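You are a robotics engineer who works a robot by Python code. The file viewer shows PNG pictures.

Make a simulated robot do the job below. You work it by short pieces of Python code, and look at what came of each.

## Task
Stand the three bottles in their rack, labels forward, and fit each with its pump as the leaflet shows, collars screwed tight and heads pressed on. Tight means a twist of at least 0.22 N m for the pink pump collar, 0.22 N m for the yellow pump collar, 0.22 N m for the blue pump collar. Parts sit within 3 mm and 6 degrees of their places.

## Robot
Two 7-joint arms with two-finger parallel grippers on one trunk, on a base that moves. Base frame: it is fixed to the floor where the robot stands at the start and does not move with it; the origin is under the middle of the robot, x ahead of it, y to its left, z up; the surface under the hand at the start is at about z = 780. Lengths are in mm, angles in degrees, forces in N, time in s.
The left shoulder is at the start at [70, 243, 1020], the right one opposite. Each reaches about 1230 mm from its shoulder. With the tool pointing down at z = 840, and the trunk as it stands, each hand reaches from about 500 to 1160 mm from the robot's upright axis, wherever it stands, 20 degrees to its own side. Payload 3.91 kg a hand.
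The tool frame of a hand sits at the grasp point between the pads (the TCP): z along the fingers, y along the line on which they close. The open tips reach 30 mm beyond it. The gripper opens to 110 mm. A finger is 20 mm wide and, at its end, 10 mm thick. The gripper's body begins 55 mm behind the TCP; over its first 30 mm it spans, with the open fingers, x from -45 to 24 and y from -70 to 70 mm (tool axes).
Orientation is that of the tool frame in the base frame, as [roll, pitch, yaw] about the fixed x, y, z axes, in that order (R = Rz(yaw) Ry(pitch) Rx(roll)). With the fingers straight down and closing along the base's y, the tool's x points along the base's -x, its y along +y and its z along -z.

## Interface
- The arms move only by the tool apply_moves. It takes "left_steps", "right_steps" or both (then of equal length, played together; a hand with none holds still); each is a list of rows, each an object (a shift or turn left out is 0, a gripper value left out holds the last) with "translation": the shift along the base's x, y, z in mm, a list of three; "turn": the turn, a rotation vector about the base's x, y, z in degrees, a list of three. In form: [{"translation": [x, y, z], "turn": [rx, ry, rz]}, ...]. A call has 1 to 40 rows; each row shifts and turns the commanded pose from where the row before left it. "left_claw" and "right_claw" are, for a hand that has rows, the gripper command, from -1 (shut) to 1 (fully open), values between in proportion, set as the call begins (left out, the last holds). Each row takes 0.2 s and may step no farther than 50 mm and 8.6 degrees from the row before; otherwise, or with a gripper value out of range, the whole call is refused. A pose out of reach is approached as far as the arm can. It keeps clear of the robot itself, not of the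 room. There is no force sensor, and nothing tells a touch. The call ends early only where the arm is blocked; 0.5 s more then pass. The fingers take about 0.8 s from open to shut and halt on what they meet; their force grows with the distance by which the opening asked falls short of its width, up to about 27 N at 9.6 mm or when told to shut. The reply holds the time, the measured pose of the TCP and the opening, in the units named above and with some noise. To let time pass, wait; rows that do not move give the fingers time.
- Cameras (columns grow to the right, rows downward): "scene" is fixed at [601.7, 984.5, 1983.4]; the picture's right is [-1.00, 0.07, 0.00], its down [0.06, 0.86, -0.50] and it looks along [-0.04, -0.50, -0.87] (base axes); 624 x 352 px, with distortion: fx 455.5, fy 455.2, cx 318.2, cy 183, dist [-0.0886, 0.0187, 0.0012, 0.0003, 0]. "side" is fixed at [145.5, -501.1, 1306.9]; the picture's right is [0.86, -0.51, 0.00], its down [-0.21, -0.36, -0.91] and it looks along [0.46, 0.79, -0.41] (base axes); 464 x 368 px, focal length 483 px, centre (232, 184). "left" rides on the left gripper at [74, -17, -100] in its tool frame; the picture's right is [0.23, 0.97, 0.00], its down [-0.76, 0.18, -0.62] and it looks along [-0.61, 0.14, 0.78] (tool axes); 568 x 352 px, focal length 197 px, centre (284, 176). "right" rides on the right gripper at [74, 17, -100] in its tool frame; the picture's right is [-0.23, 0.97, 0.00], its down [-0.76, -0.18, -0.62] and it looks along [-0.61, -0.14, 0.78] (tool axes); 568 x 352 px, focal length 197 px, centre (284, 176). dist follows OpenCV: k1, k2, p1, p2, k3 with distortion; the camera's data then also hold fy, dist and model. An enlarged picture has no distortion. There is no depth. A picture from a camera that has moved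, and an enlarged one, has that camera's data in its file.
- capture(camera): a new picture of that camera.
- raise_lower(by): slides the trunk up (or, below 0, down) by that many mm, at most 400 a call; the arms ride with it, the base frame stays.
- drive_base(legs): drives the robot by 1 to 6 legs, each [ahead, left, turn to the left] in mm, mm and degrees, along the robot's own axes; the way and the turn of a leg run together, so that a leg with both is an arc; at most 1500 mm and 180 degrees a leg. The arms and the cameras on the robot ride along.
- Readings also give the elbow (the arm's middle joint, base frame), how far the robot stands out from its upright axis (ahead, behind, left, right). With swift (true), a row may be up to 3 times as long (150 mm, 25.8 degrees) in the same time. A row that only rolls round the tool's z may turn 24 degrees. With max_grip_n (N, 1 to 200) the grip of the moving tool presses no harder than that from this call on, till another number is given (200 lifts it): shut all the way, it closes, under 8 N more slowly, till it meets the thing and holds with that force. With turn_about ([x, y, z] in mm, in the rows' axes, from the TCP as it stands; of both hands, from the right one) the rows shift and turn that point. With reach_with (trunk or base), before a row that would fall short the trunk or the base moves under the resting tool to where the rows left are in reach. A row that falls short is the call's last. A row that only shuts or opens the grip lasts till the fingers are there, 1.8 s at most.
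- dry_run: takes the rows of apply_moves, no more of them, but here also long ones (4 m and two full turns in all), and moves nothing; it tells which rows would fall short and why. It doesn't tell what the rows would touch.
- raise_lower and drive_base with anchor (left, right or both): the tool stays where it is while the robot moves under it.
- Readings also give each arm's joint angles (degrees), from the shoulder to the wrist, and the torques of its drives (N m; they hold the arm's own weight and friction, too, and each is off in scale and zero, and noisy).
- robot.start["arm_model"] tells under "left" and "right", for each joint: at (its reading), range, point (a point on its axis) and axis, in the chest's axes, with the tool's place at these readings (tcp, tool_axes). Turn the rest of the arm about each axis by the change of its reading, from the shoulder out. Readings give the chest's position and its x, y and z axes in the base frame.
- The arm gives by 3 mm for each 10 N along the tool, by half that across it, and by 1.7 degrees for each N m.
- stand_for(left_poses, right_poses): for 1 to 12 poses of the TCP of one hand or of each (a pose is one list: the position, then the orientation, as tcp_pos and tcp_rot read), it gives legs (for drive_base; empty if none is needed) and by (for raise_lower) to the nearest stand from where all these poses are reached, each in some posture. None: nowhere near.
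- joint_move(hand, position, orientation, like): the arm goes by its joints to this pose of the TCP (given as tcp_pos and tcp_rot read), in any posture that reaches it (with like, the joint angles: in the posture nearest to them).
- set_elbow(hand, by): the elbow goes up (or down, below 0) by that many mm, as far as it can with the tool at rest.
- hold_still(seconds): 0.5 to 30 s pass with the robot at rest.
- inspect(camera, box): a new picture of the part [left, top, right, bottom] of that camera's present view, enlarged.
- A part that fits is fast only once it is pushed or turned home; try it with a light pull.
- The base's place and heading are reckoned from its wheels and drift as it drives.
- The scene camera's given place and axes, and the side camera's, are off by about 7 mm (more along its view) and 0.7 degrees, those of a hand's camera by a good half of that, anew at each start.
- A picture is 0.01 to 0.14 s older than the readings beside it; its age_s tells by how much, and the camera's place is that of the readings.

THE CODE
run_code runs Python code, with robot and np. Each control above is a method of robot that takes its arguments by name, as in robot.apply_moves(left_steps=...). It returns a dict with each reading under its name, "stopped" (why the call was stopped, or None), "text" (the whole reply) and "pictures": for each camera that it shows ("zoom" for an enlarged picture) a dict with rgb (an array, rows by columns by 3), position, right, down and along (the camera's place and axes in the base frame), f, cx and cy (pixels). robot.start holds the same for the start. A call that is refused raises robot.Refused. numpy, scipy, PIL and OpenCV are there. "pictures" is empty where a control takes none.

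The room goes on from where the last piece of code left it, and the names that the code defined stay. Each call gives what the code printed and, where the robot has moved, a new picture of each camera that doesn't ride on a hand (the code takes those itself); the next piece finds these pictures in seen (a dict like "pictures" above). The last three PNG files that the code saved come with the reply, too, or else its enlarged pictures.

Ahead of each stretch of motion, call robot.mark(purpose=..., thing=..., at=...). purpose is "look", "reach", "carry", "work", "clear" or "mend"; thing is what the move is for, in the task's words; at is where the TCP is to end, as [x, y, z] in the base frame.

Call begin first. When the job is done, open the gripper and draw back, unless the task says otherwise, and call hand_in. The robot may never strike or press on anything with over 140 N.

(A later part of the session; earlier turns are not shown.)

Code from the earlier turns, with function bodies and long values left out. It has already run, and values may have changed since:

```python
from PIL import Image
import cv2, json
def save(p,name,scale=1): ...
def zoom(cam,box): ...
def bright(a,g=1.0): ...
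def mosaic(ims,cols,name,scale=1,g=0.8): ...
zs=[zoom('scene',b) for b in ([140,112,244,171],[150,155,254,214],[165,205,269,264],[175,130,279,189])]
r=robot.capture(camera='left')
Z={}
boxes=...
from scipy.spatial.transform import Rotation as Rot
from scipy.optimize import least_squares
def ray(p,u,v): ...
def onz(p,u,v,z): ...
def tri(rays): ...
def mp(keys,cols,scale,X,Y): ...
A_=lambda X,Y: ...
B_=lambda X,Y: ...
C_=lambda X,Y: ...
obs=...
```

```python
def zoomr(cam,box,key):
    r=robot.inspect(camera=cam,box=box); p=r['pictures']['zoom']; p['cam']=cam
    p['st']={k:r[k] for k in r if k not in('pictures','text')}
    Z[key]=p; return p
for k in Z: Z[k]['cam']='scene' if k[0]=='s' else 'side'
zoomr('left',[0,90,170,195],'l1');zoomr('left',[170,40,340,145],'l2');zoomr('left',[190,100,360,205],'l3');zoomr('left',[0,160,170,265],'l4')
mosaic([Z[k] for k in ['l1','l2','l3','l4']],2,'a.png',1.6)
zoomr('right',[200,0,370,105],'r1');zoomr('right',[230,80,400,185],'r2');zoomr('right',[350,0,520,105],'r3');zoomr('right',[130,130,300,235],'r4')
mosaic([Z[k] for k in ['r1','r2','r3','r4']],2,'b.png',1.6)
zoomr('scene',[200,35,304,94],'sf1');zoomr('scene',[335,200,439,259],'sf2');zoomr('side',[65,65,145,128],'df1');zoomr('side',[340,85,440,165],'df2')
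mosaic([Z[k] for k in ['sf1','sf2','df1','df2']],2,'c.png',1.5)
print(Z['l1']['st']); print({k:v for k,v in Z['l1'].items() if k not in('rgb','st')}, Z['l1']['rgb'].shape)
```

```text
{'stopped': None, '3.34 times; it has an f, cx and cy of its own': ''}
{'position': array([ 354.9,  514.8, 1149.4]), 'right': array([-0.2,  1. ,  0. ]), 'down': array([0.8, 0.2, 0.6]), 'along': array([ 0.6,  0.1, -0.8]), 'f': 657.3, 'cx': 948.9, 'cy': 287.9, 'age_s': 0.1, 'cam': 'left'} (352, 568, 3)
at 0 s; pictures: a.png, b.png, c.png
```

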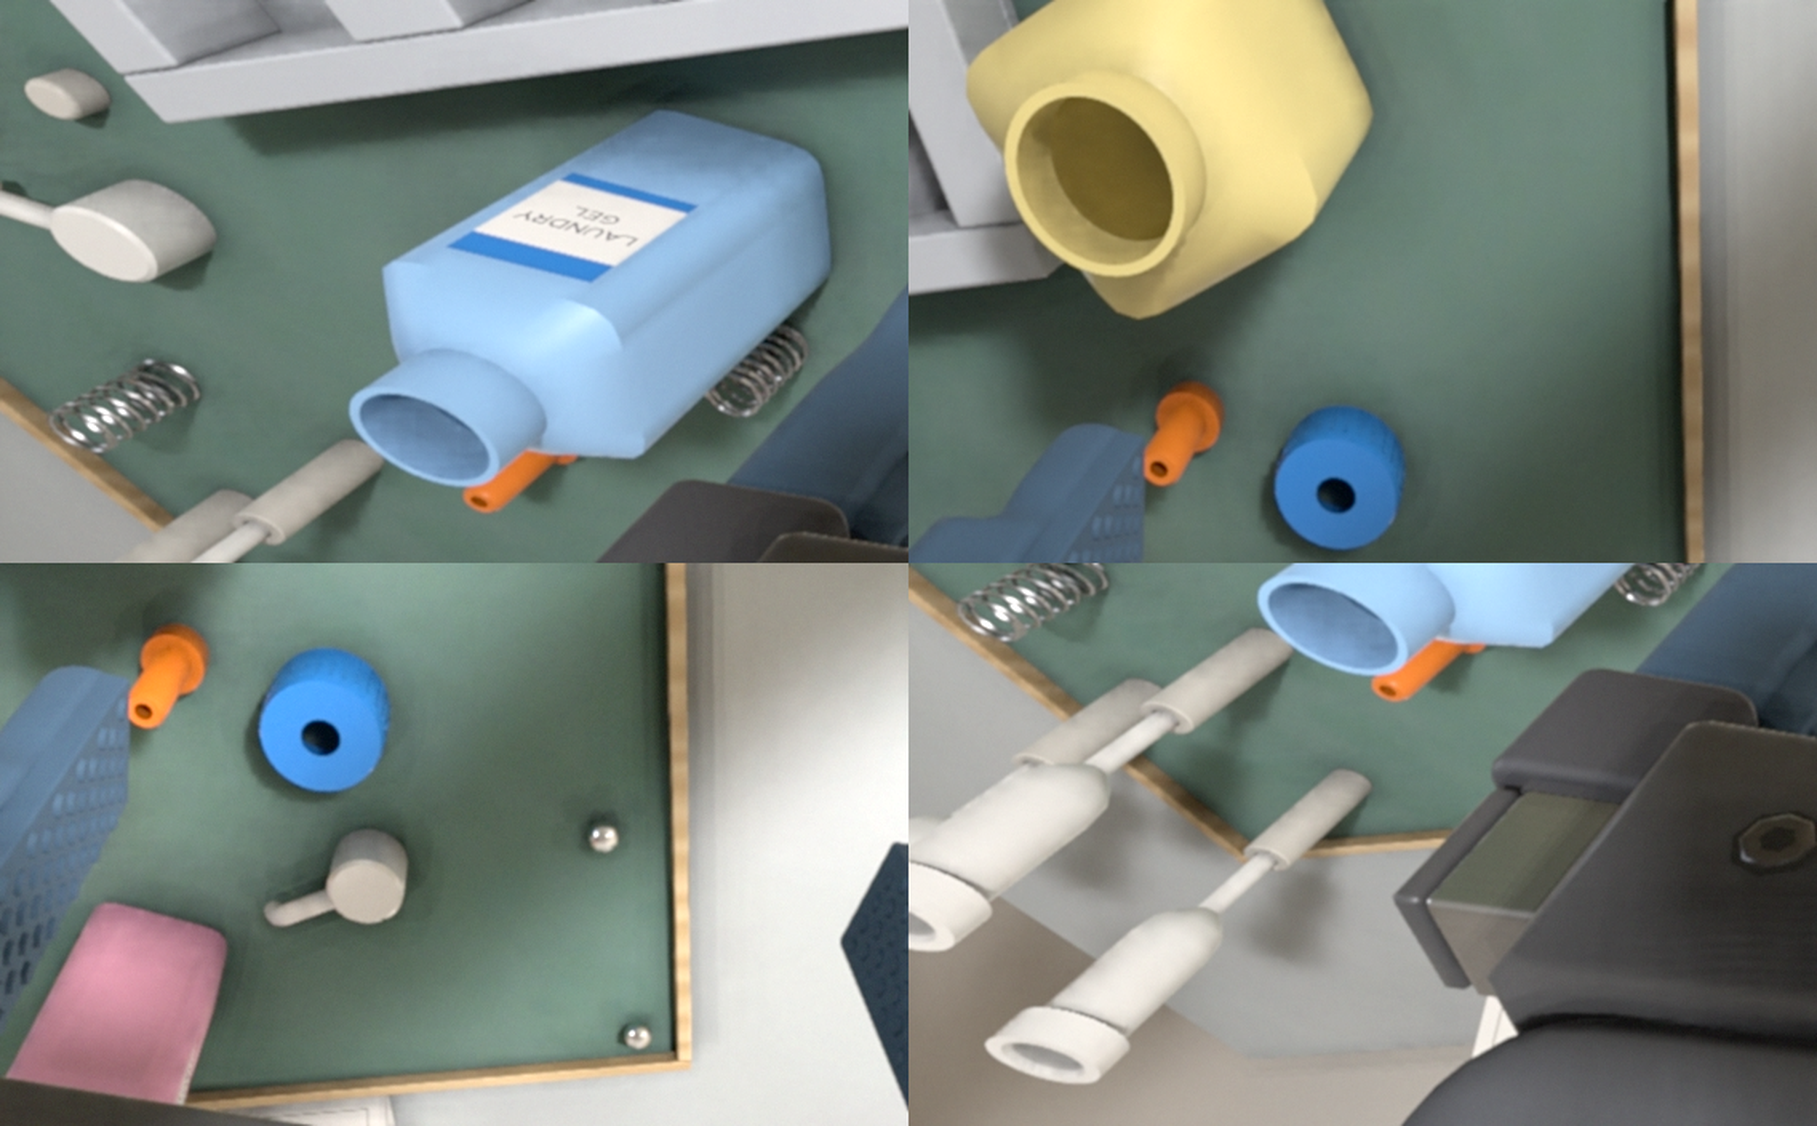

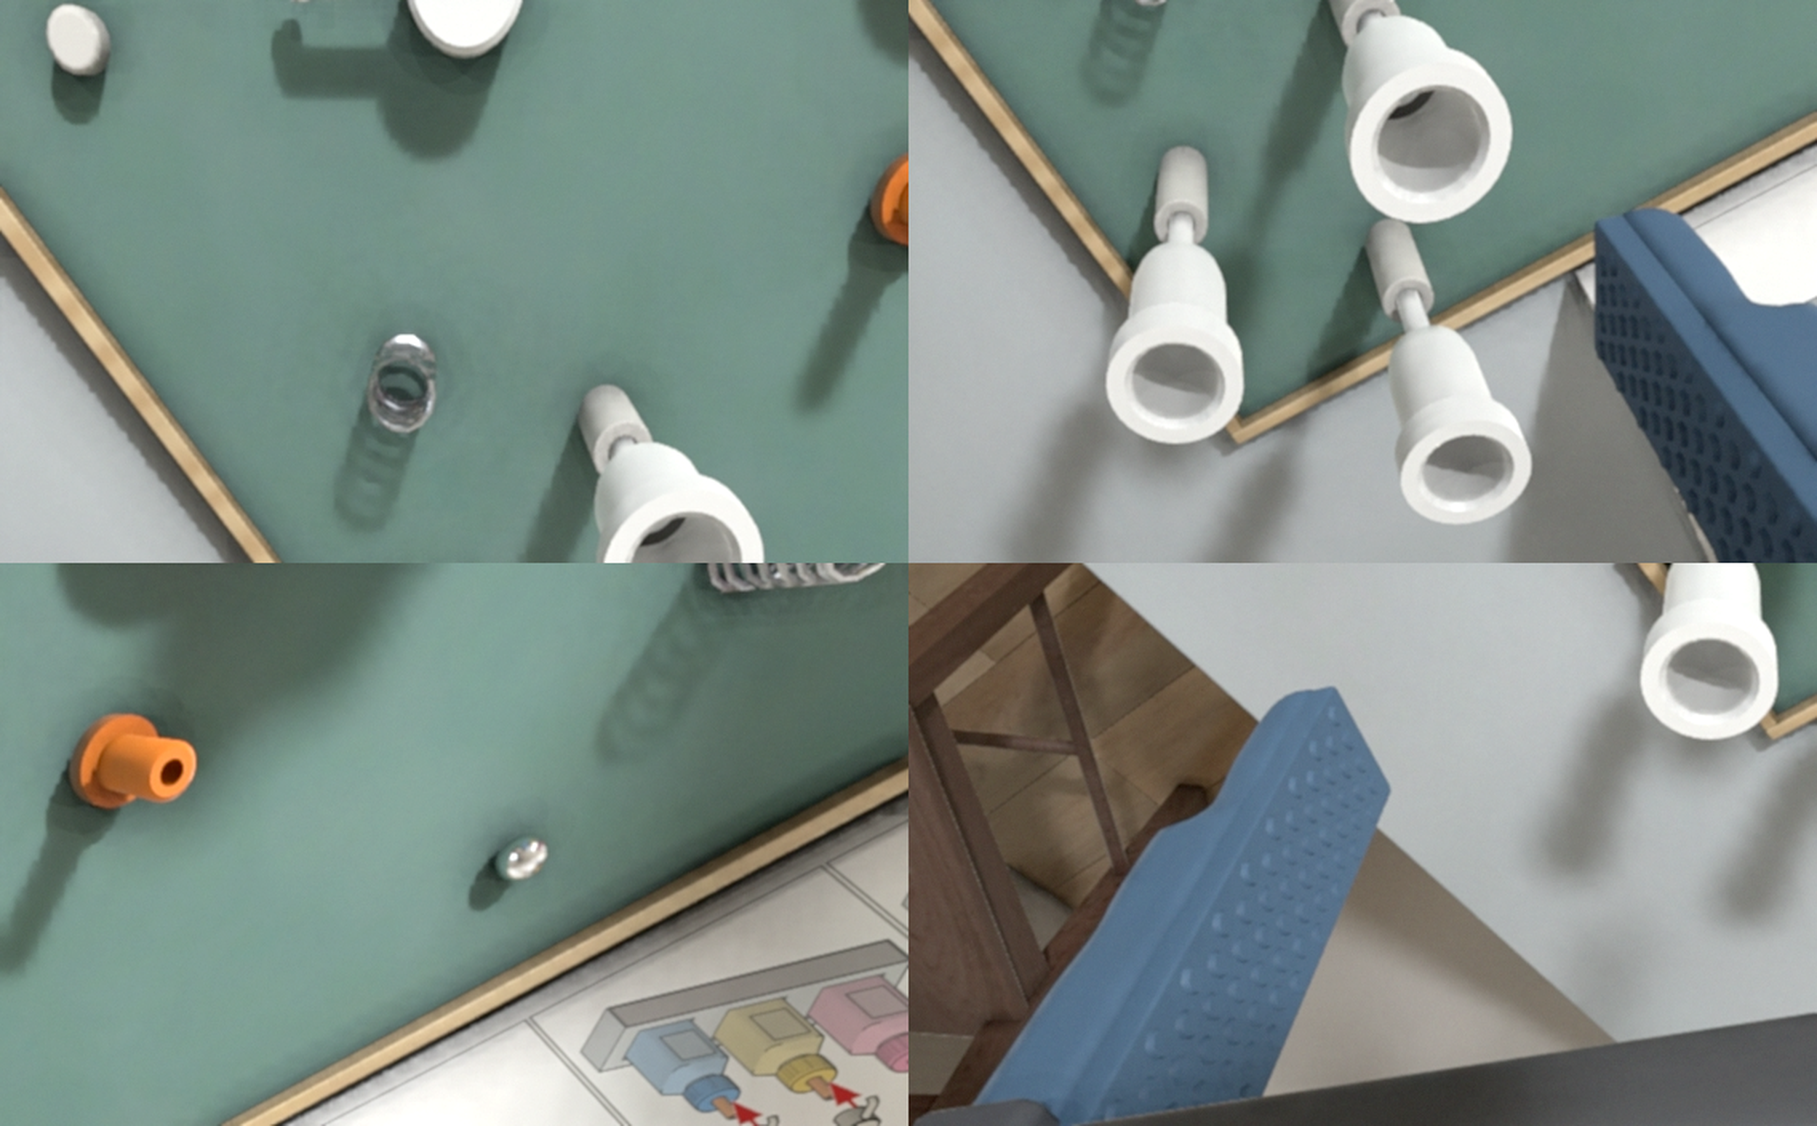

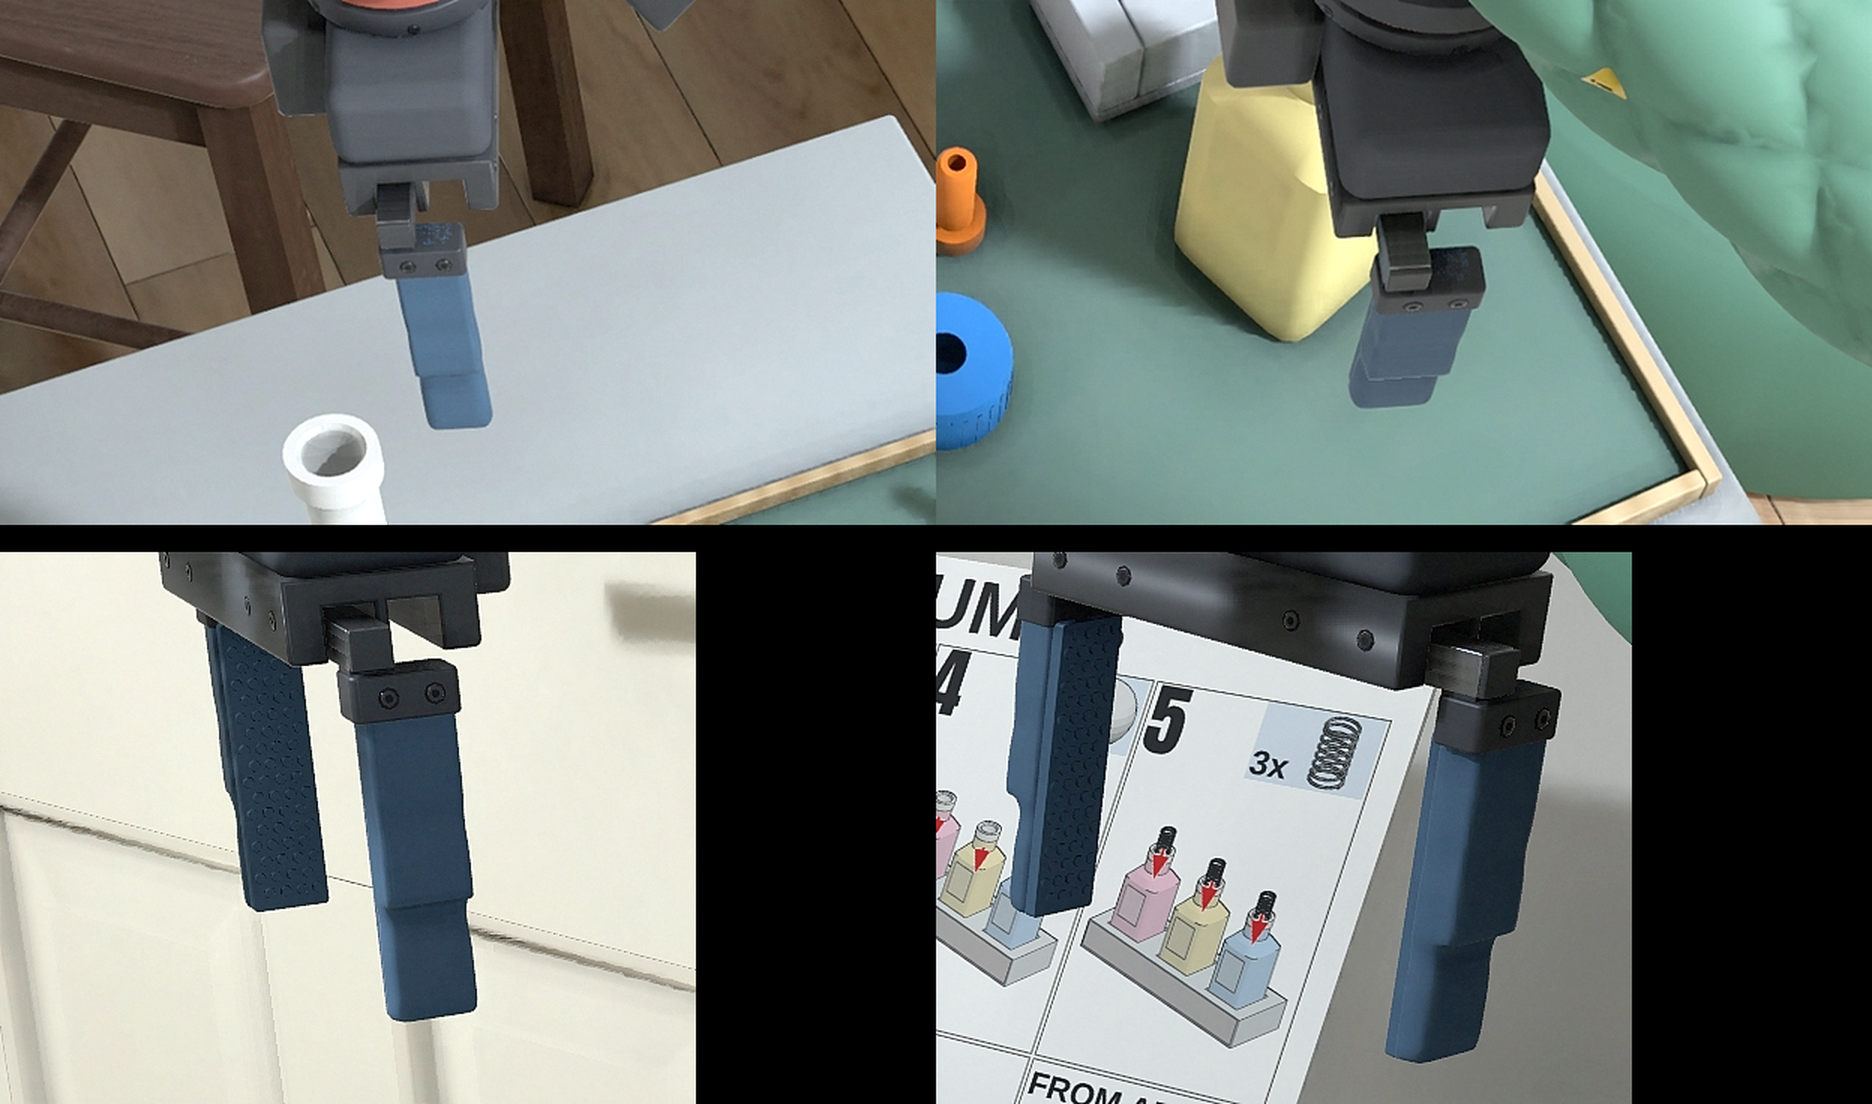

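```python
r=robot.capture(camera='left'); print(r.keys()); print(r['text'])
S=robot.start
def Rm(rpy): return Rot.from_euler('xyz',rpy,degrees=True).as_matrix()
def camR(p): return np.array([p['right'],p['down'],p['along']],float).T
for h,k in(('left','l1'),('right','r1')):
    R=Rm(S[h+'_tcp_rot']);t=np.array(S[h+'_tcp_pos'])
    print(h,np.round(R.T@(Z[k]['position']-t),2).tolist(),np.round(R.T@camR(Z[k]),4).T.tolist())
for k in ['l1','l2','l3','l4','r1','r2','r3','r4']: print(k,np.round(Z[k]['position'],2).tolist(),np.round(Z[k]['along'],4).tolist())
L_=lambda X,Y:mp(['l1','l2','l3','l4'],2,1.6,X,Y)
R_=lambda X,Y:mp(['r1','r2','r3','r4'],2,1.6,X,Y)
F_=lambda X,Y:mp(['sf1','sf2','df1','df2'],2,1.5,X,Y)
obs['blueN']+=[L_(423,434)]; obs['headA']+=[L_(104,241)]; obs['pisA']+=[L_(479,501),R_(172,771)]
obs['pisB']+=[L_(1159,468),L_(143,712)]; obs['bluC']+=[L_(1336,495),L_(320,736)]; obs['headC']+=[L_(365,889)]
obs['ball2']+=[L_(603,837)]; obs['ball3']+=[L_(637,1037)]; obs['bodyB']+=[L_(1044,1058),R_(1465,470)]
obs['yelN']=[L_(1095,177),C_(193,99)]
obs['bodyA']+=[R_(1430,141)]; obs['bodyC']+=[R_(1174,383)]; obs['ball1']+=[R_(523,858)]; obs['peg3']+=[R_(74,40)]
obs['sprA']+=[R_(402,398),L_(77,428)]
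tobs=[] # (pic,u,v, hand, toolpoint, sigma_mm)
def T(h,p): return np.array(S[h+'_tcp_pos'])+Rm(S[h+'_tcp_rot'])@np.array(p,float)
fix=[(R_(1335,687),T('right',[10,-55,30]),.5),(R_(1390,792),T('right',[-10,-55,30]),.5),(R_(1596,222),T('right',[10,55,30]),.5),(R_(1597,355),T('right',[-10,55,30]),.5),
(L_(130,680),T('left',[10,-55,30]),.5),(L_(127,800),T('left',[-10,-55,30]),.7),(L_(895,843),T('left',[10,55,30]),.5),(L_(840,942),T('left',[-10,55,30]),.5),
(F_(257,911),T('left',[10,55,30]),.6),(F_(328,902),T('left',[-10,55,30]),.6),(F_(1036,916),T('right',[10,55,30]),.6),(F_(1091,906),T('right',[-10,55,30]),.6),
(F_(437,1016),T('left',[0,-65,30]),1.2),(F_(1446,1056),T('right',[0,-65,30]),1.2),(F_(459,428),T('right',[0,65,30]),1.2),(F_(1392,407),T('left',[0,65,30]),1.2)]
CAMS=['scene','side','left','right']
CAL={c:np.zeros(6) for c in CAMS}
def cpose(p,cal=None):
    c=(cal or CAL)[p['cam']]; R=camR(p)
    return np.array(p['position'],float)+R@c[:3], R@Rot.from_rotvec(np.radians(c[3:])).as_matrix()
def proj(p,X,cal=None):
    o,R=cpose(p,cal); q=(np.asarray(X,float)-o)@R
    return np.stack([p['cx']+p['f']*q[...,0]/q[...,2],p['cy']+p['f']*q[...,1]/q[...,2]],-1)
def ray(p,u,v,cal=None):
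    o,R=cpose(p,cal); d=R@np.array([(u-p['cx'])/p['f'],(v-p['cy'])/p['f'],1]); return o,d/np.linalg.norm(d)
def mmres(p,u,v,X,cal):
    o,R=cpose(p,cal); q=(X-o)@R
    return np.array([q[0]-(u-p['cx'])/p['f']*q[2],q[1]-(v-p['cy'])/p['f']*q[2]])
groups=[['blueN','pinkN','yelN'],['pinkC','yelC','bluC'],['pisA','pisB','pisC'],['ball1','ball2','ball3'],['headA','headB','headC'],['bodyA','bodyB','bodyC'],['sprA','sprB','sprC'],['wash1','wash2'],['peg1','peg2','peg3']]
def BA(verbose=True):
    global CAL,P
    names=list(obs); x0=np.concatenate([CAL[c] for c in CAMS]+[tri([ray(Z[a],u,w) for a,u,w in obs[n]])[0] for n in names])
    def f(x,det=False):
        cal={c:x[6*i:6*i+6] for i,c in enumerate(CAMS)}; Q={n:x[24+3*i:27+3*i] for i,n in enumerate(names)}; res=[];D=[]
        for c in CAMS:
            s=[5,5,10,.5,.5,.5] if c in('scene','side') else [2.5,2.5,4,.3,.3,.3]
            res+=list(cal[c]/s)
        for n in names:
            for a,u,v in obs[n]:
                e=mmres(Z[a],u,v,Q[n],cal); res+=list(e/(0.8 if n[:3]=='spr' else 0.4)); D.append((n,a,e))
        for (a,u,v),X,s in fix:
            e=mmres(Z[a],u,v,X,cal); res+=list(e/s); D.append(('fix',a,e))
        for g in groups:
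            z=np.array([Q[n][2] for n in g]); res+=list((z-z.mean())/0.3)
        return (cal,Q,D) if det else np.array(res)
    s=least_squares(f,x0,loss='soft_l1',f_scale=1.5); CAL,P,D=f(s.x,True)
    if verbose:
        for c in CAMS: print(c,np.round(CAL[c],2).tolist())
        for n in names: print(n,P[n])
        print([(n,a,np.round(e,1).tolist()) for n,a,e in D if np.linalg.norm(e)>0.6 or n=='fix'])
    return s
s=BA()
J=s.jac; C=np.linalg.inv(J.T@J); print(np.sqrt(np.diag(C))[24:30].round(2).tolist())
```

```text
dict_keys(['stopped', 'text', 'taken', 'pictures'])
taken
left [73.54, -18.48, -99.71] [[0.2272, 0.9739, -0.0031], [-0.7621, 0.1759, -0.6231], [-0.6063, 0.1439, 0.7821]]
right [71.73, 17.23, -99.96] [[-0.2269, 0.9739, 0.0008], [-0.7623, -0.1771, -0.6226], [-0.6061, -0.1418, 0.7826]]
l1 [354.9, 514.8, 1149.4] [0.6052, 0.1401, -0.7837]
l2 [354.9, 514.8, 1149.4] [0.6052, 0.1401, -0.7837]
l3 [354.9, 514.8, 1149.4] [0.6052, 0.1401, -0.7837]
l4 [354.9, 514.8, 1149.4] [0.6052, 0.1401, -0.7837]
r1 [667.1, 43.8, 1165.5] [0.6075, -0.1432, -0.7813]
r2 [667.1, 43.8, 1165.5] [0.6075, -0.1432, -0.7813]
r3 [667.1, 43.8, 1165.5] [0.6075, -0.1432, -0.7813]
r4 [667.1, 43.8, 1165.5] [0.6075, -0.1432, -0.7813]
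scene [-1.63, -0.69, -4.52, 0.48, -0.48, -0.19]
side [-3.58, 0.29, 0.65, 0.17, -0.0, 0.34]
left [-0.66, -0.61, -5.34, -0.34, -0.17, -0.33]
right [0.56, -2.24, -0.22, 0.32, -0.1, 0.04]
blueN [580.5 269.8 935. ]
pinkN [667.7 426.  935.1]
pinkC [640.4 190.6 814.6]
yelC [588.9 389.2 814.6]
bluC [529.1 487.3 814.5]
pisA [714.8 169.7 837.5]
pisB [520.9 432.4 837.6]
pisC [552.5 -56.6 837.3]
ball1 [767.9 290.6 793.9]
ball2 [557.1 600.5 793.8]
ball3 [656.  646.6 793.9]
headA [640.1  53.8 810.5]
headB [580.8   4.6 810.7]
headC [593.3 511.7 810.3]
bodyA [752.   74.8 937.1]
bodyB [842.3  76.2 937.3]
bodyC [798.1   7.  937.3]
sprA [725.2  15.  825. ]
sprB [646.6 270.  825. ]
sprC [704.5 332.4 824.9]
wash1 [519.8  27.6 791.4]
wash2 [538.8 -23.8 791.5]
peg1 [590.2  53.7 798.7]
peg2 [609.3   2.3 798.7]
peg3 [628.1 -49.4 798.6]
yelN [411.8 444.3 934.9]
[('headC', 'l3', [-0.5, 0.8]), ('bodyA', 'd6', [-1.8, -0.1]), ('bodyB', 'r2', [0.4, 0.7]), ('sprA', 's1', [-0.1, -0.7]), ('sprA', 'r1', [-0.5, -1.1]), ('sprA', 'l1', [0.7, 0.6]), ('fix', 'r4', [-0.0, -0.4]), ('fix', 'r4', [0.6, 0.1]), ('fix', 'r2', [-0.3, -0.3]), ('fix', 'r2', [-0.4, -0.2]), ('fix', 'l3', [0.5, -0.7]), ('fix', 'l3', [0.7, 0.5]), ('fix', 'l3', [-0.1, -0.6]), ('fix', 'l3', [-0.5, 0.2]), ('fix', 'df1', [-0.5, 0.1]), ('fix', 'df1', [0.6, -0.3]), ('fix', 'df2', [-0.1, -0.6]), ('fix', 'df2', [0.9, -1.4]), ('fix', 'df1', [0.1, -0.1]), ('fix', 'df2', [0.3, -0.9]), ('fix', 'sf1', [0.2, -0.4]), ('fix', 'sf2', [-0.5, 0.2])]
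[0.43, 0.46, 0.43, 0.53, 0.57, 0.47]
at 0 s; pictures: none, as the robot has not moved
```

```python
for i in range(3):
    r=robot.hold_still(seconds=0.5)
    c=robot.capture(camera='right')['pictures']['right']; c2=robot.capture(camera='left')['pictures']['left']
    print(r['t'],r['left_tcp_pos'],r['left_tcp_rot'],r['right_tcp_pos'],r['right_tcp_rot'],r['left_joint torques'],r['robot x, y, heading'],c['position'],c2['position'],np.round(c['along'],4).tolist())
zoomr('side',[115,200,195,263],'k1');zoomr('side',[185,230,265,295],'k2');zoomr('left',[0,10,110,120],'k3');zoomr('left',[90,5,210,110],'k4')
mosaic([Z[k] for k in ['k1','k2','k3','k4']],2,'a.png',1.6)
```

```text
0.5 [428.5, 533.1, 1049.7] [-179.8, -0.1, 179.9] [740.2, 24.9, 1063.8] [-179.9, 0.0, -180.0] [11.29, 16.36, 13.93, -4.37, -0.03, 0.01, 0.11] [1.7, 2.4, -0.3] [ 666.9   44.8 1163.5] [ 355.2  515.1 1149.6] [0.6058, -0.1411, -0.7831]
1.0 [428.4, 533.1, 1049.7] [-179.8, -0.1, 179.9] [740.1, 24.9, 1063.8] [-179.9, 0.0, -180.0] [10.55, 16.06, 13.67, -4.4, -0.1, -0.04, 0.02] [1.7, 2.4, -0.3] [ 666.8   44.8 1163.6] [ 355.1  515.1 1149.7] [0.6059, -0.1411, -0.783]
1.5 [428.4, 533.1, 1049.7] [-179.8, -0.1, 179.9] [740.1, 24.9, 1063.9] [-179.9, 0.0, -180.0] [10.87, 16.75, 13.69, -4.2, -0.01, -0.02, 0.05] [1.7, 2.4, -0.3] [ 666.8   44.8 1163.6] [ 355.1  515.1 1149.7] [0.6059, -0.1411, -0.783]
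at 2 s; pictures: scene, side, a.png
```

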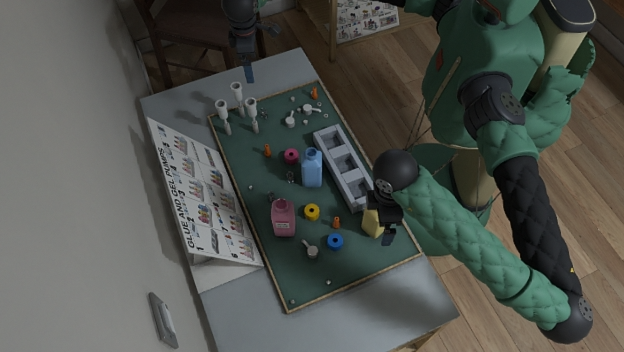

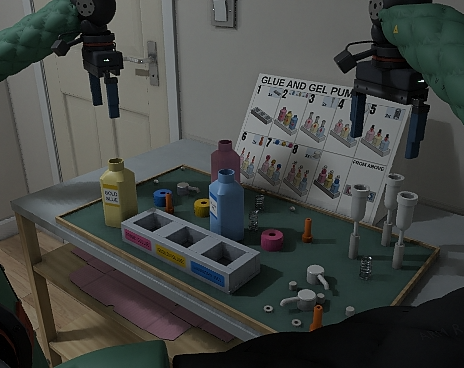

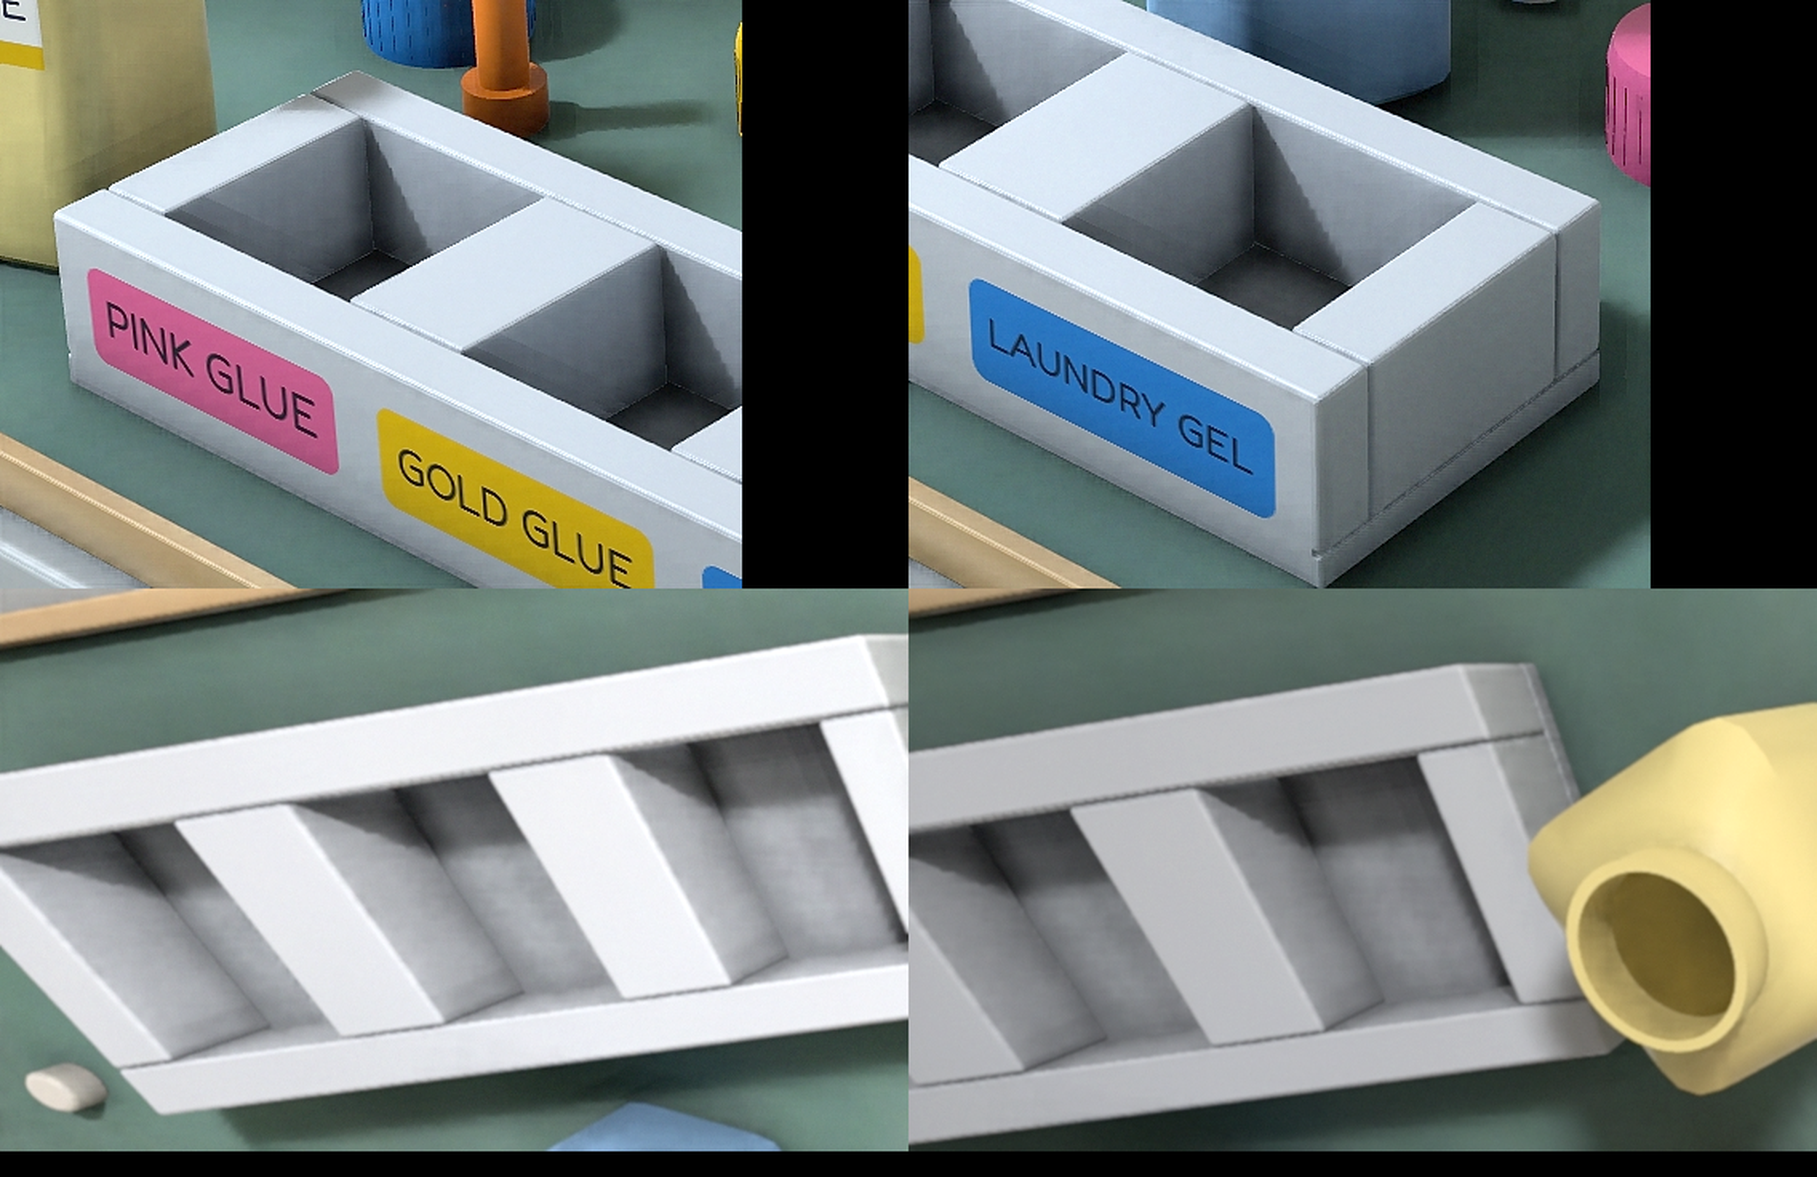

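```python
zoomr('scene',[200,35,304,94],'sf1b');zoomr('side',[340,85,440,165],'df2b');zoomr('right',[230,80,400,185],'r2b');zoomr('right',[350,0,520,105],'r3b')
def shift(a,b,x,y,w=25,s=12):
    A=cv2.cvtColor(np.asarray(Z[a]['rgb']).astype(np.uint8),cv2.COLOR_RGB2GRAY).astype(np.float32);B=cv2.cvtColor(np.asarray(Z[b]['rgb']).astype(np.uint8),cv2.COLOR_RGB2GRAY).astype(np.float32)
    x=int(x);y=int(y);t=A[y-w:y+w,x-w:x+w];m=cv2.matchTemplate(B[y-w-s:y+w+s,x-w-s:x+w+s],t,cv2.TM_CCOEFF_NORMED)
    j,i=np.unravel_index(m.argmax(),m.shape)
    dx=(m[j,i-1]-m[j,i+1])/(2*(m[j,i-1]-2*m[j,i]+m[j,i+1]));dy=(m[j-1,i]-m[j+1,i])/(2*(m[j-1,i]-2*m[j,i]+m[j+1,i]))
    return np.array([i-s+dx,j-s+dy])
r0=S;r1=r
def T2(st,h,p): return np.array(st[h+'_tcp_pos'])+Rm(st[h+'_tcp_rot'])@np.array(p,float)
def viacam(p,h,q):
    # tool pose from the camera's place, mount as at start
    R=Rm(S[h+'_tcp_rot']);t=np.array(S[h+'_tcp_pos']);k='r1'
    Mt=R.T@(Z[k]['position']-t);MR=R.T@camR(Z[k]);R2=camR(p)@MR.T;t2=p['position']-R2@Mt
    return t2+R2@np.array(q,float)
for a,q in(('sf1',[0,65,28]),('df2',[0,-60,25])):
    X0=T2(r0,'right',q);u=proj(Z[a],X0)
    print(a,'seen',shift(a,a+'b',u[0],u[1]-8,18,10).round(2).tolist(),'by tcp',(proj(Z[a],T2(r1,'right',q))-u).round(2).tolist(),'by cam',(proj(Z[a],viacam(Z['r2b'],'right',q))-u).round(2).tolist())
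for a,n in(('r2','bodyA'),('r2','bodyC'),('r2','bodyB'),('r3','pisA'),('r3','ball1')):
    u=proj(Z[a],P[n]);print(a,n,'seen',shift(a,a+'b',*u,30,14).round(2).tolist(),'by cam',(proj(Z[a+'b'],P[n])-u).round(2).tolist())
print(S['right_joint angles'],r['right_joint angles'],S['chest position'],r['chest position'],r['chest axes'])
```

```text
sf1 seen [-0.09, 1.1] by tcp [-1.64, 0.39] by cam [1.83, 4.8]
df2 seen [0.05, -0.59] by tcp [4.94, 5.77] by cam [-5.13, 5.28]
r2 bodyA seen [-0.13, 0.59] by cam [-3.24, 5.49]
r2 bodyC seen [-0.07, 0.64] by cam [-3.45, 5.4]
r2 bodyB seen [0.11, 0.87] by cam [-2.64, 5.38]
r3 pisA seen [0.75, 0.28] by cam [-2.87, 4.88]
r3 ball1 seen [1.11, 0.77] by cam [-2.72, 4.75]
[92.9, 21.9, -67.3, 96.1, -84.8, 113.1, -104.2] [92.9, 21.9, -67.3, 96.1, -84.8, 113.1, -104.2] [8.4, 3.8, 1019.6] [8.4, 3.8, 1019.6] [[1.0, 0.0, -0.0075], [0.0, 1.0, -0.0037], [0.0075, 0.0037, 1.0]]
at 2 s; pictures: 059_zoom.png, 060_zoom.png, 061_zoom.png
```

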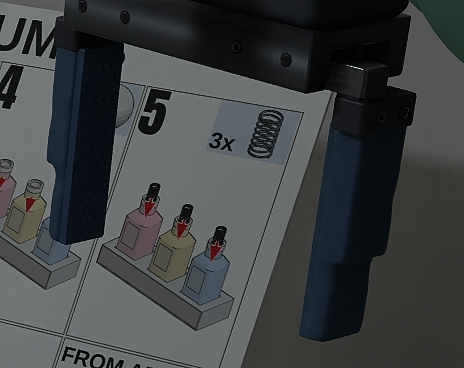

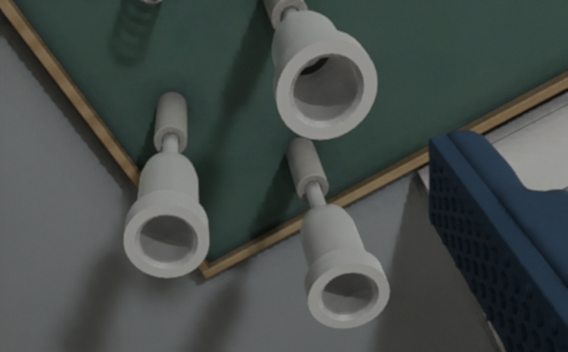

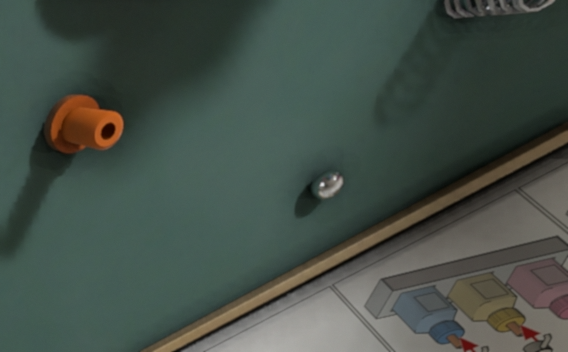

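```python
from scipy.ndimage import map_coordinates, gaussian_filter
from PIL import ImageDraw
K_=lambda X,Y:mp(['k1','k2','k3','k4'],2,1.6,X,Y)
rk={'p_fl':[K_(363,116),K_(1521,1003)],'p_nl':[K_(163,212),K_(1417,755),K_(820,721)],'p_fr':[K_(544,198),K_(1325,1031),K_(729,985),B_(1218,166)],'p_nr':[K_(348,299),K_(1198,788),K_(610,754),B_(1374,105)],
'y_fl':[K_(659,244),K_(1212,1045),K_(623,999),B_(1173,80)],'y_nl':[K_(462,352),K_(1070,808),K_(489,772),B_(1327,22)],
'y_fr':[K_(1128,52),K_(443,1023),A_(1321,890)],'y_nr':[K_(937,166),K_(291,803),A_(1473,833)],
'b_fl':[K_(1253,104),K_(341,1036),A_(1279,812)],'b_nl':[K_(1060,222),K_(174,822),A_(1430,757)],'b_fr':[K_(1477,201),K_(172,1059),A_(1208,685)],'b_nr':[K_(1292,330),A_(1357,632)],
'o_fr':[K_(1599,200),K_(160,1114),A_(1146,658)],'o_nr':[K_(1316,402),A_(1373,578)],'o_nl':[K_(54,214),K_(1463,664),K_(863,635)],'o_fl':[K_(356,70),B_(1281,374)],
'pb_fl':[K_(373,248)],}
RK={}
for k,v in rk.items():
    if len(v)>1:
        x,e=tri([ray(Z[a],u,w) for a,u,w in v]); RK[k]=x; print(k,x,np.round(e,1))
def onx(p,u,v,xy):
    o,d=ray(p,u,v); t=((np.array(xy[:2])-o[:2])@d[:2])/(d[:2]@d[:2]); return o+d*t
a,u,v=K_(373,248);print('floor',onx(Z[a],u,v,RK['p_fl']));a,u,v=K_(1254,242);print('floor',onx(Z[a],u,v,RK['b_fl']))
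a,u,v=K_(1599,383);print('mat',onx(Z[a],u,v,RK['o_fr']));a,u,v=K_(72,383);print('mat',onx(Z[a],u,v,RK['o_nl']))
for c in 'pyb':
    q=np.array([RK[c+'_'+s] for s in('fl','fr','nr','nl')]);print(c,q.mean(0),[round(float(np.linalg.norm(q[i]-q[i-1])),1) for i in range(4)])
d=RK['o_nl']-RK['o_nr'];print(np.degrees(np.arctan2(d[1],d[0]))-90,np.linalg.norm(d));d=RK['o_fl']-RK['o_fr'];print(np.degrees(np.arctan2(d[1],d[0]))-90,np.linalg.norm(d))
```

```text
p_fl [462.2 373.6 831. ] [0. 0.]
p_nl [407.5 353.9 831. ] [0.4 0.3 0.1]
p_fr [482.7 317.4 830.7] [0.8 0.5 0.8 0.5]
p_nr [428.  297.8 830.4] [0.2 0.  0.2 0. ]
y_fl [494.6 284.3 831.1] [0.3 0.4 0.4 0.6]
y_nl [440.  264.5 830.6] [0.4 0.2 0.2 0.3]
y_fr [515.1 228.  830.7] [0.3 0.6 0.5]
y_nr [460.4 208.3 830. ] [0.2 0.3 0.2]
b_fl [527.1 195.1 830.9] [0.2 0.4 0.4]
b_nl [472.3 175.6 830.7] [0.6 0.7 0.1]
b_fr [547.6 139.1 830.7] [0.2 0.4 0.2]
b_nr [492.8 119.1 830. ] [0.1 0.1]
o_fr [568.7 126.1 831.2] [0.4 0.5 0.1]
o_nr [484.8  95.7 830.2] [0.2 0.2]
o_nl [386.5 366.9 830.1] [0.  0.1 0. ]
o_fl [469.8 396.6 830.8] [0.1 0.1]
floor [462.  373.7 796.5]
floor [526.9 195.1 796.7]
mat [569.2 125.8 786.8]
mat [386.3 366.9 787. ]
p [445.1 335.7 830.8] [58.2, 59.9, 58.1, 59.7]
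y [477.5 246.3 830.6] [58.1, 59.9, 58.2, 59.8]
b [509.9 157.2 830.6] [58.1, 59.6, 58.3, 60.1]
19.937464182695905 288.42297183718426
20.083136196566073 287.9976025073031
at 2 s; pictures: none, as the robot has not moved
```

```python
def gimg(p,s=0.8):
    if 'g' not in p:
        a=np.asarray(p['rgb']).astype(np.float32); a=np.sqrt(a+4)
        p['g']=np.stack([gaussian_filter(a[...,c],s) for c in range(3)],-1)
    return p['g']
def edges(p,uv,n,k):
    g=gimg(p);H,W=g.shape[:2];t=np.arange(-k-1,k+1.01,0.25)
    pts=uv[:,None,:]+t[None,:,None]*n[:,None,:]
    ok=(pts[...,0].min(1)>1)&(pts[...,0].max(1)<W-2)&(pts[...,1].min(1)>1)&(pts[...,1].max(1)<H-2)
    v=np.stack([map_coordinates(g[...,c],[pts[...,1]-0.5,pts[...,0]-0.5],order=1,mode='nearest') for c in range(3)],-1)
    gr=np.linalg.norm(v[:,4:]-v[:,:-4],axis=-1);tt=t[2:-2]
    w=np.exp(-0.5*(tt/(k*1.0))**2);i=(gr*w).argmax(1);ok&=(i>0)&(i<len(tt)-1)
    m=gr[np.arange(len(i)),i];ok&=m>0.12
    return uv+tt[i][:,None]*n,ok,m
def circ(c,r,N=72,a0=0,a1=360):
    a=np.radians(np.linspace(a0,a1,N,endpoint=(a1-a0<360)));return np.stack([c[0]+r*np.cos(a),c[1]+r*np.sin(a),np.full(N,float(c[2]))],1)
def fitcurves(model,x0,pics,ks=(5,3,2),free=None,prior=None,verbose=False):
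    # model(x,p)-> list of 3D polylines
    x=np.array(x0,float);free=list(range(len(x))) if free is None else free
    for k in ks:
        data=[]
        for p in pics:
            for ci,c in enumerate(model(x,p)):
                uv=proj(p,c);tg=np.gradient(uv,axis=0);tg/=np.linalg.norm(tg,axis=1)[:,None]+1e-9;n=np.stack([-tg[:,1],tg[:,0]],1)
                e,ok,m=edges(p,uv,n,k);data.append((p,ci,e,n,ok))
        def f(y):
            xx=x.copy();xx[free]=y;res=[];cache={}
            for p,ci,e,n,ok in data:
                if id(p) not in cache: cache[id(p)]=model(xx,p)
                res.append((((proj(p,cache[id(p)][ci])-e)*n).sum(1))[ok])
            if prior is not None: res.append(prior(xx))
            return np.concatenate(res)
        s=least_squares(f,x[free],loss='cauchy',f_scale=0.5);x[free]=s.x
    return x,float(np.median(np.abs(s.fun))),len(s.fun)
def overlay(p,curves,scale=2,crop=None,g=0.8):
    im=Image.fromarray(bright(p['rgb'],g)).resize((int(p['rgb'].shape[1]*scale),int(p['rgb'].shape[0]*scale)),Image.BICUBIC);d=ImageDraw.Draw(im)
    for c in curves:
        for q in proj(p,c)*scale: d.ellipse([q[0]-.8,q[1]-.8,q[0]+.8,q[1]+.8],fill=(255,0,0))
    if crop is not None:
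        c=proj(p,crop[0])*scale;w=crop[1];im=im.crop((int(c[0]-w),int(c[1]-w),int(c[0]+w),int(c[1]+w)))
    return np.array(im)
def tile(ims,cols,name):
    h=max(i.shape[0] for i in ims); w=max(i.shape[1] for i in ims);rows=(len(ims)+cols-1)//cols
    M=np.zeros((rows*h,cols*w,3),np.uint8)
    for k,i in enumerate(ims): M[k//cols*h:k//cols*h+i.shape[0],k%cols*w:k%cols*w+i.shape[1]]=i
    Image.fromarray(M).save(name)
rings=lambda x,p:[circ(x[:3],r) for r in x[3:]]
out=[]
for n,r0,pk in(('blueN',[15.5,13.5],['s3','d2','l1']),('yelN',[15.5,13.5],['d1','l2']),('pinkN',[15.5,13.5],['s5','d3']),('bodyA',[16,11],['s1','r2']),('bodyC',[16,11],['s1','r2']),('bluC',[21,6.5],['s7','l3']),('pisA',[5.5,2.5],['s3','r3']),('headC',[13],['s7','l3'])):
    x,e,m=fitcurves(rings,list(P[n])+r0,[Z[k] for k in pk]);print(n,x.round(2).tolist(),round(e,2),m)
    out+=[overlay(Z[k],rings(x,None),2.5,(x[:3],150)) for k in pk]
tile(out,6,'a.png')
```

```text
blueN [581.47, 269.29, 935.39, 15.5, 15.47] 0.45 427
yelN [412.19, 443.71, 935.15, 15.27, 14.34] 0.68 250
pinkN [668.28, 427.35, 935.31, 14.39, 14.39] 0.25 288
bodyA [752.61, 75.13, 936.68, 17.31, 10.79] 0.56 269
bodyC [798.55, 7.21, 935.64, 18.17, 11.06] 0.34 245
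bluC [529.18, 487.73, 815.17, 21.09, 6.84] 0.27 282
pisA [715.01, 169.84, 837.52, 5.55, 2.73] 0.32 280
headC [593.69, 512.57, 810.49, 15.02] 0.23 144
at 2 s; pictures: a.png
```

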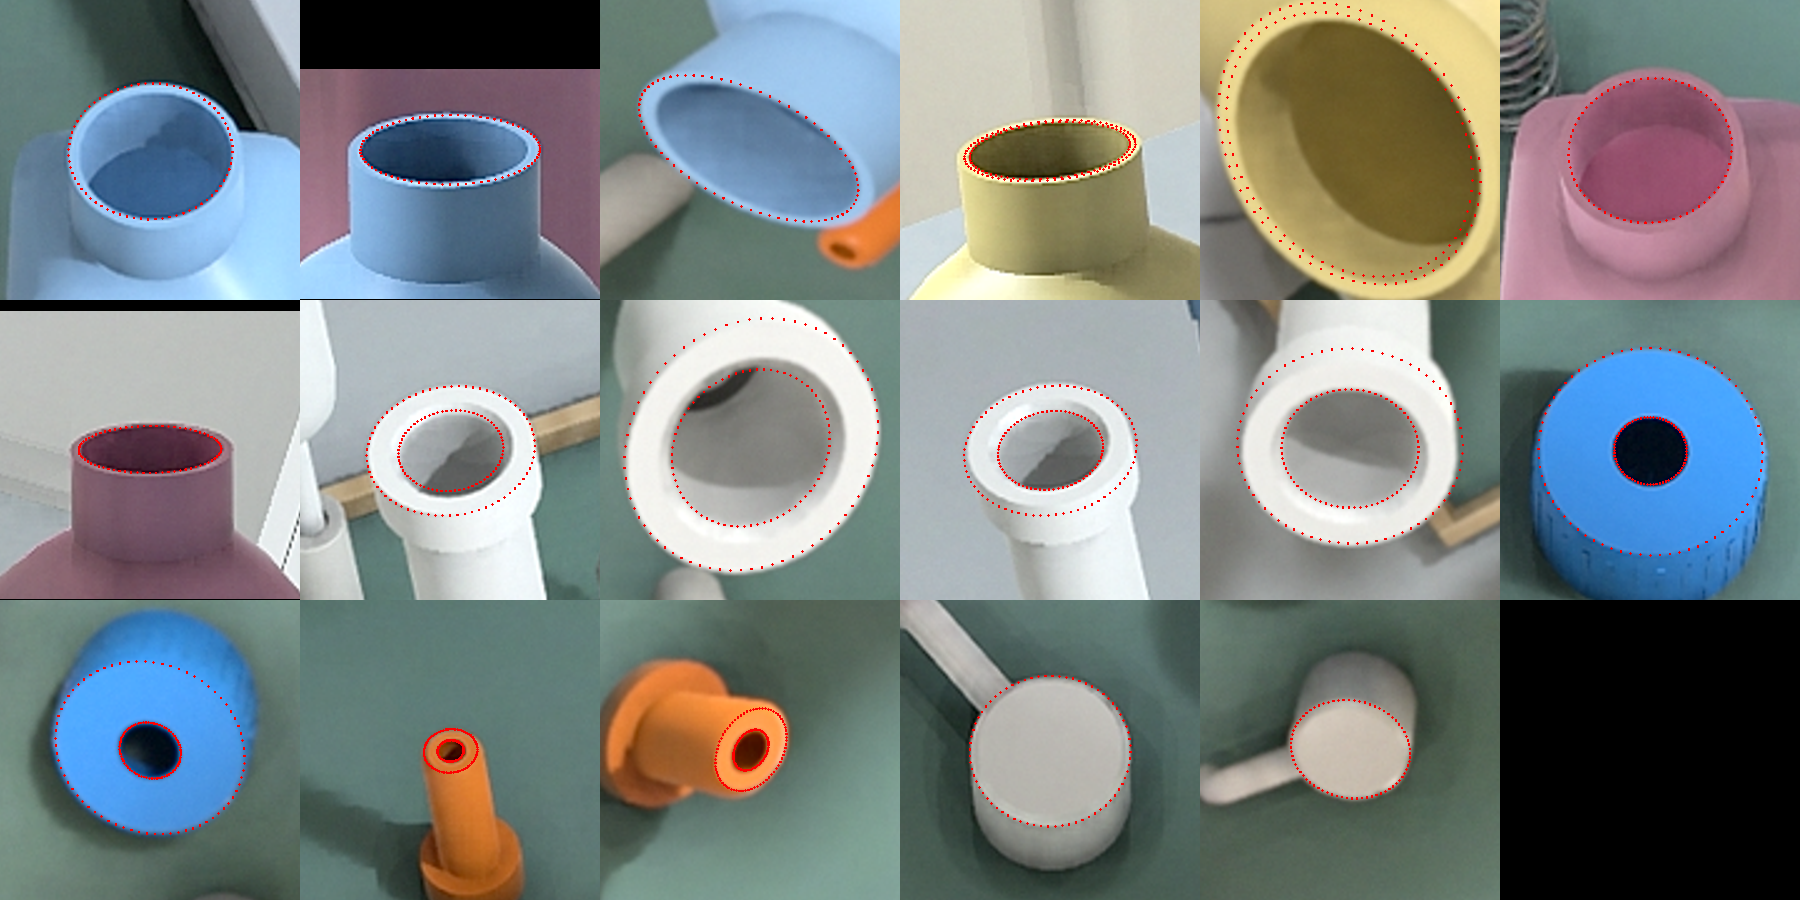

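```python
BASE={c:dict(robot.start['pictures'][c],cam=c) for c in('scene','side')}
def px_full(cam,X,ref=None):
    p=ref or BASE[cam];o,R=cpose(p);q=(np.asarray(X,float)-o)@R;x=q[0]/q[2];y=q[1]/q[2]
    if cam=='scene':
        r2=x*x+y*y;k=1-0.0886*r2+0.0187*r2*r2;x*=k;y*=k
    return np.array([p['cx']+p['f']*x,p['cy']+p['f']*y])
SZ={'scene':(624,352),'side':(464,368),'left':(568,352),'right':(568,352)}
def look(cam,X,key=None,mag=6,ref=None):
    if cam in('left','right') and ref is None: ref=dict(robot.capture(camera=cam)['pictures'][cam],cam=cam)
    u=px_full(cam,X,ref);W,H=SZ[cam];w=W/mag;h=H/mag
    l=float(np.clip(u[0]-w/2,0,W-w));t=float(np.clip(u[1]-h/2,0,H-h))
    p=robot.inspect(camera=cam,box=[int(l),int(t),int(l)+int(np.ceil(w)),min(H,int(t)+int(np.ceil(h)))])['pictures']['zoom'];p['cam']=cam
    if key: Z[key]=p
    return p
def rect(p,c,half,z0,z1,s=6,grid=10,g=0.8,label=None):
    o,R=cpose(p);d=np.array(c[:2])-o[:2];d/=np.linalg.norm(d);e=np.array([d[1],-d[0],0])
    a=(np.arange(int(2*half*s))+.5)/s-half;z=z1-(np.arange(int((z1-z0)*s))+.5)/s
    X=np.array([c[0],c[1],0])+a[None,:,None]*e+z[:,None,None]*np.array([0,0,1.])
    uv=proj(p,X).astype(np.float32)-0.5
    im=Image.fromarray(cv2.remap(bright(p['rgb'],g),uv[...,0],uv[...,1],cv2.INTER_CUBIC));dr=ImageDraw.Draw(im,'RGBA')
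    for t in np.arange(-100,101,5):
        x=(t+half)*s;dr.line([x,0,x,im.height],fill=(255,0,0,150 if t==0 else (70 if t%10==0 else 30)))
    for t in np.arange(np.ceil(z0/grid)*grid,z1,grid):
        y=(z1-t)*s;dr.line([0,y,im.width,y],fill=(255,255,0,70));dr.text((1,y),str(int(t)),fill=(255,255,0,255))
    if label: dr.text((30,2),label,fill=(255,255,255,255))
    return np.array(im)
def hcat(ims,name):
    h=max(i.shape[0] for i in ims);Image.fromarray(np.concatenate([np.pad(i,((0,h-i.shape[0]),(0,4),(0,0))) for i in ims],1)).save(name)
o=[]
for n,hf in(('pisA',16),('pinkC',28),('sprB',16),('headA',22),('ball1',12),('peg1',12)):
    p=look('side',P[n]+[0,0,-10]);o.append(rect(p,P[n],hf,775,850,8,label=n))
hcat(o,'a.png')
o=[]
for n,hf in(('bodyA',25),('bodyC',25),('blueN',45),('yelN',45)):
    p=look('side',[P[n][0],P[n][1],865],key='m'+n,mag=4.2);o.append(rect(p,P[n],hf,775,950,6,label=n))
hcat(o,'b.png')
```

```text
at 2 s; pictures: a.png, b.png
```

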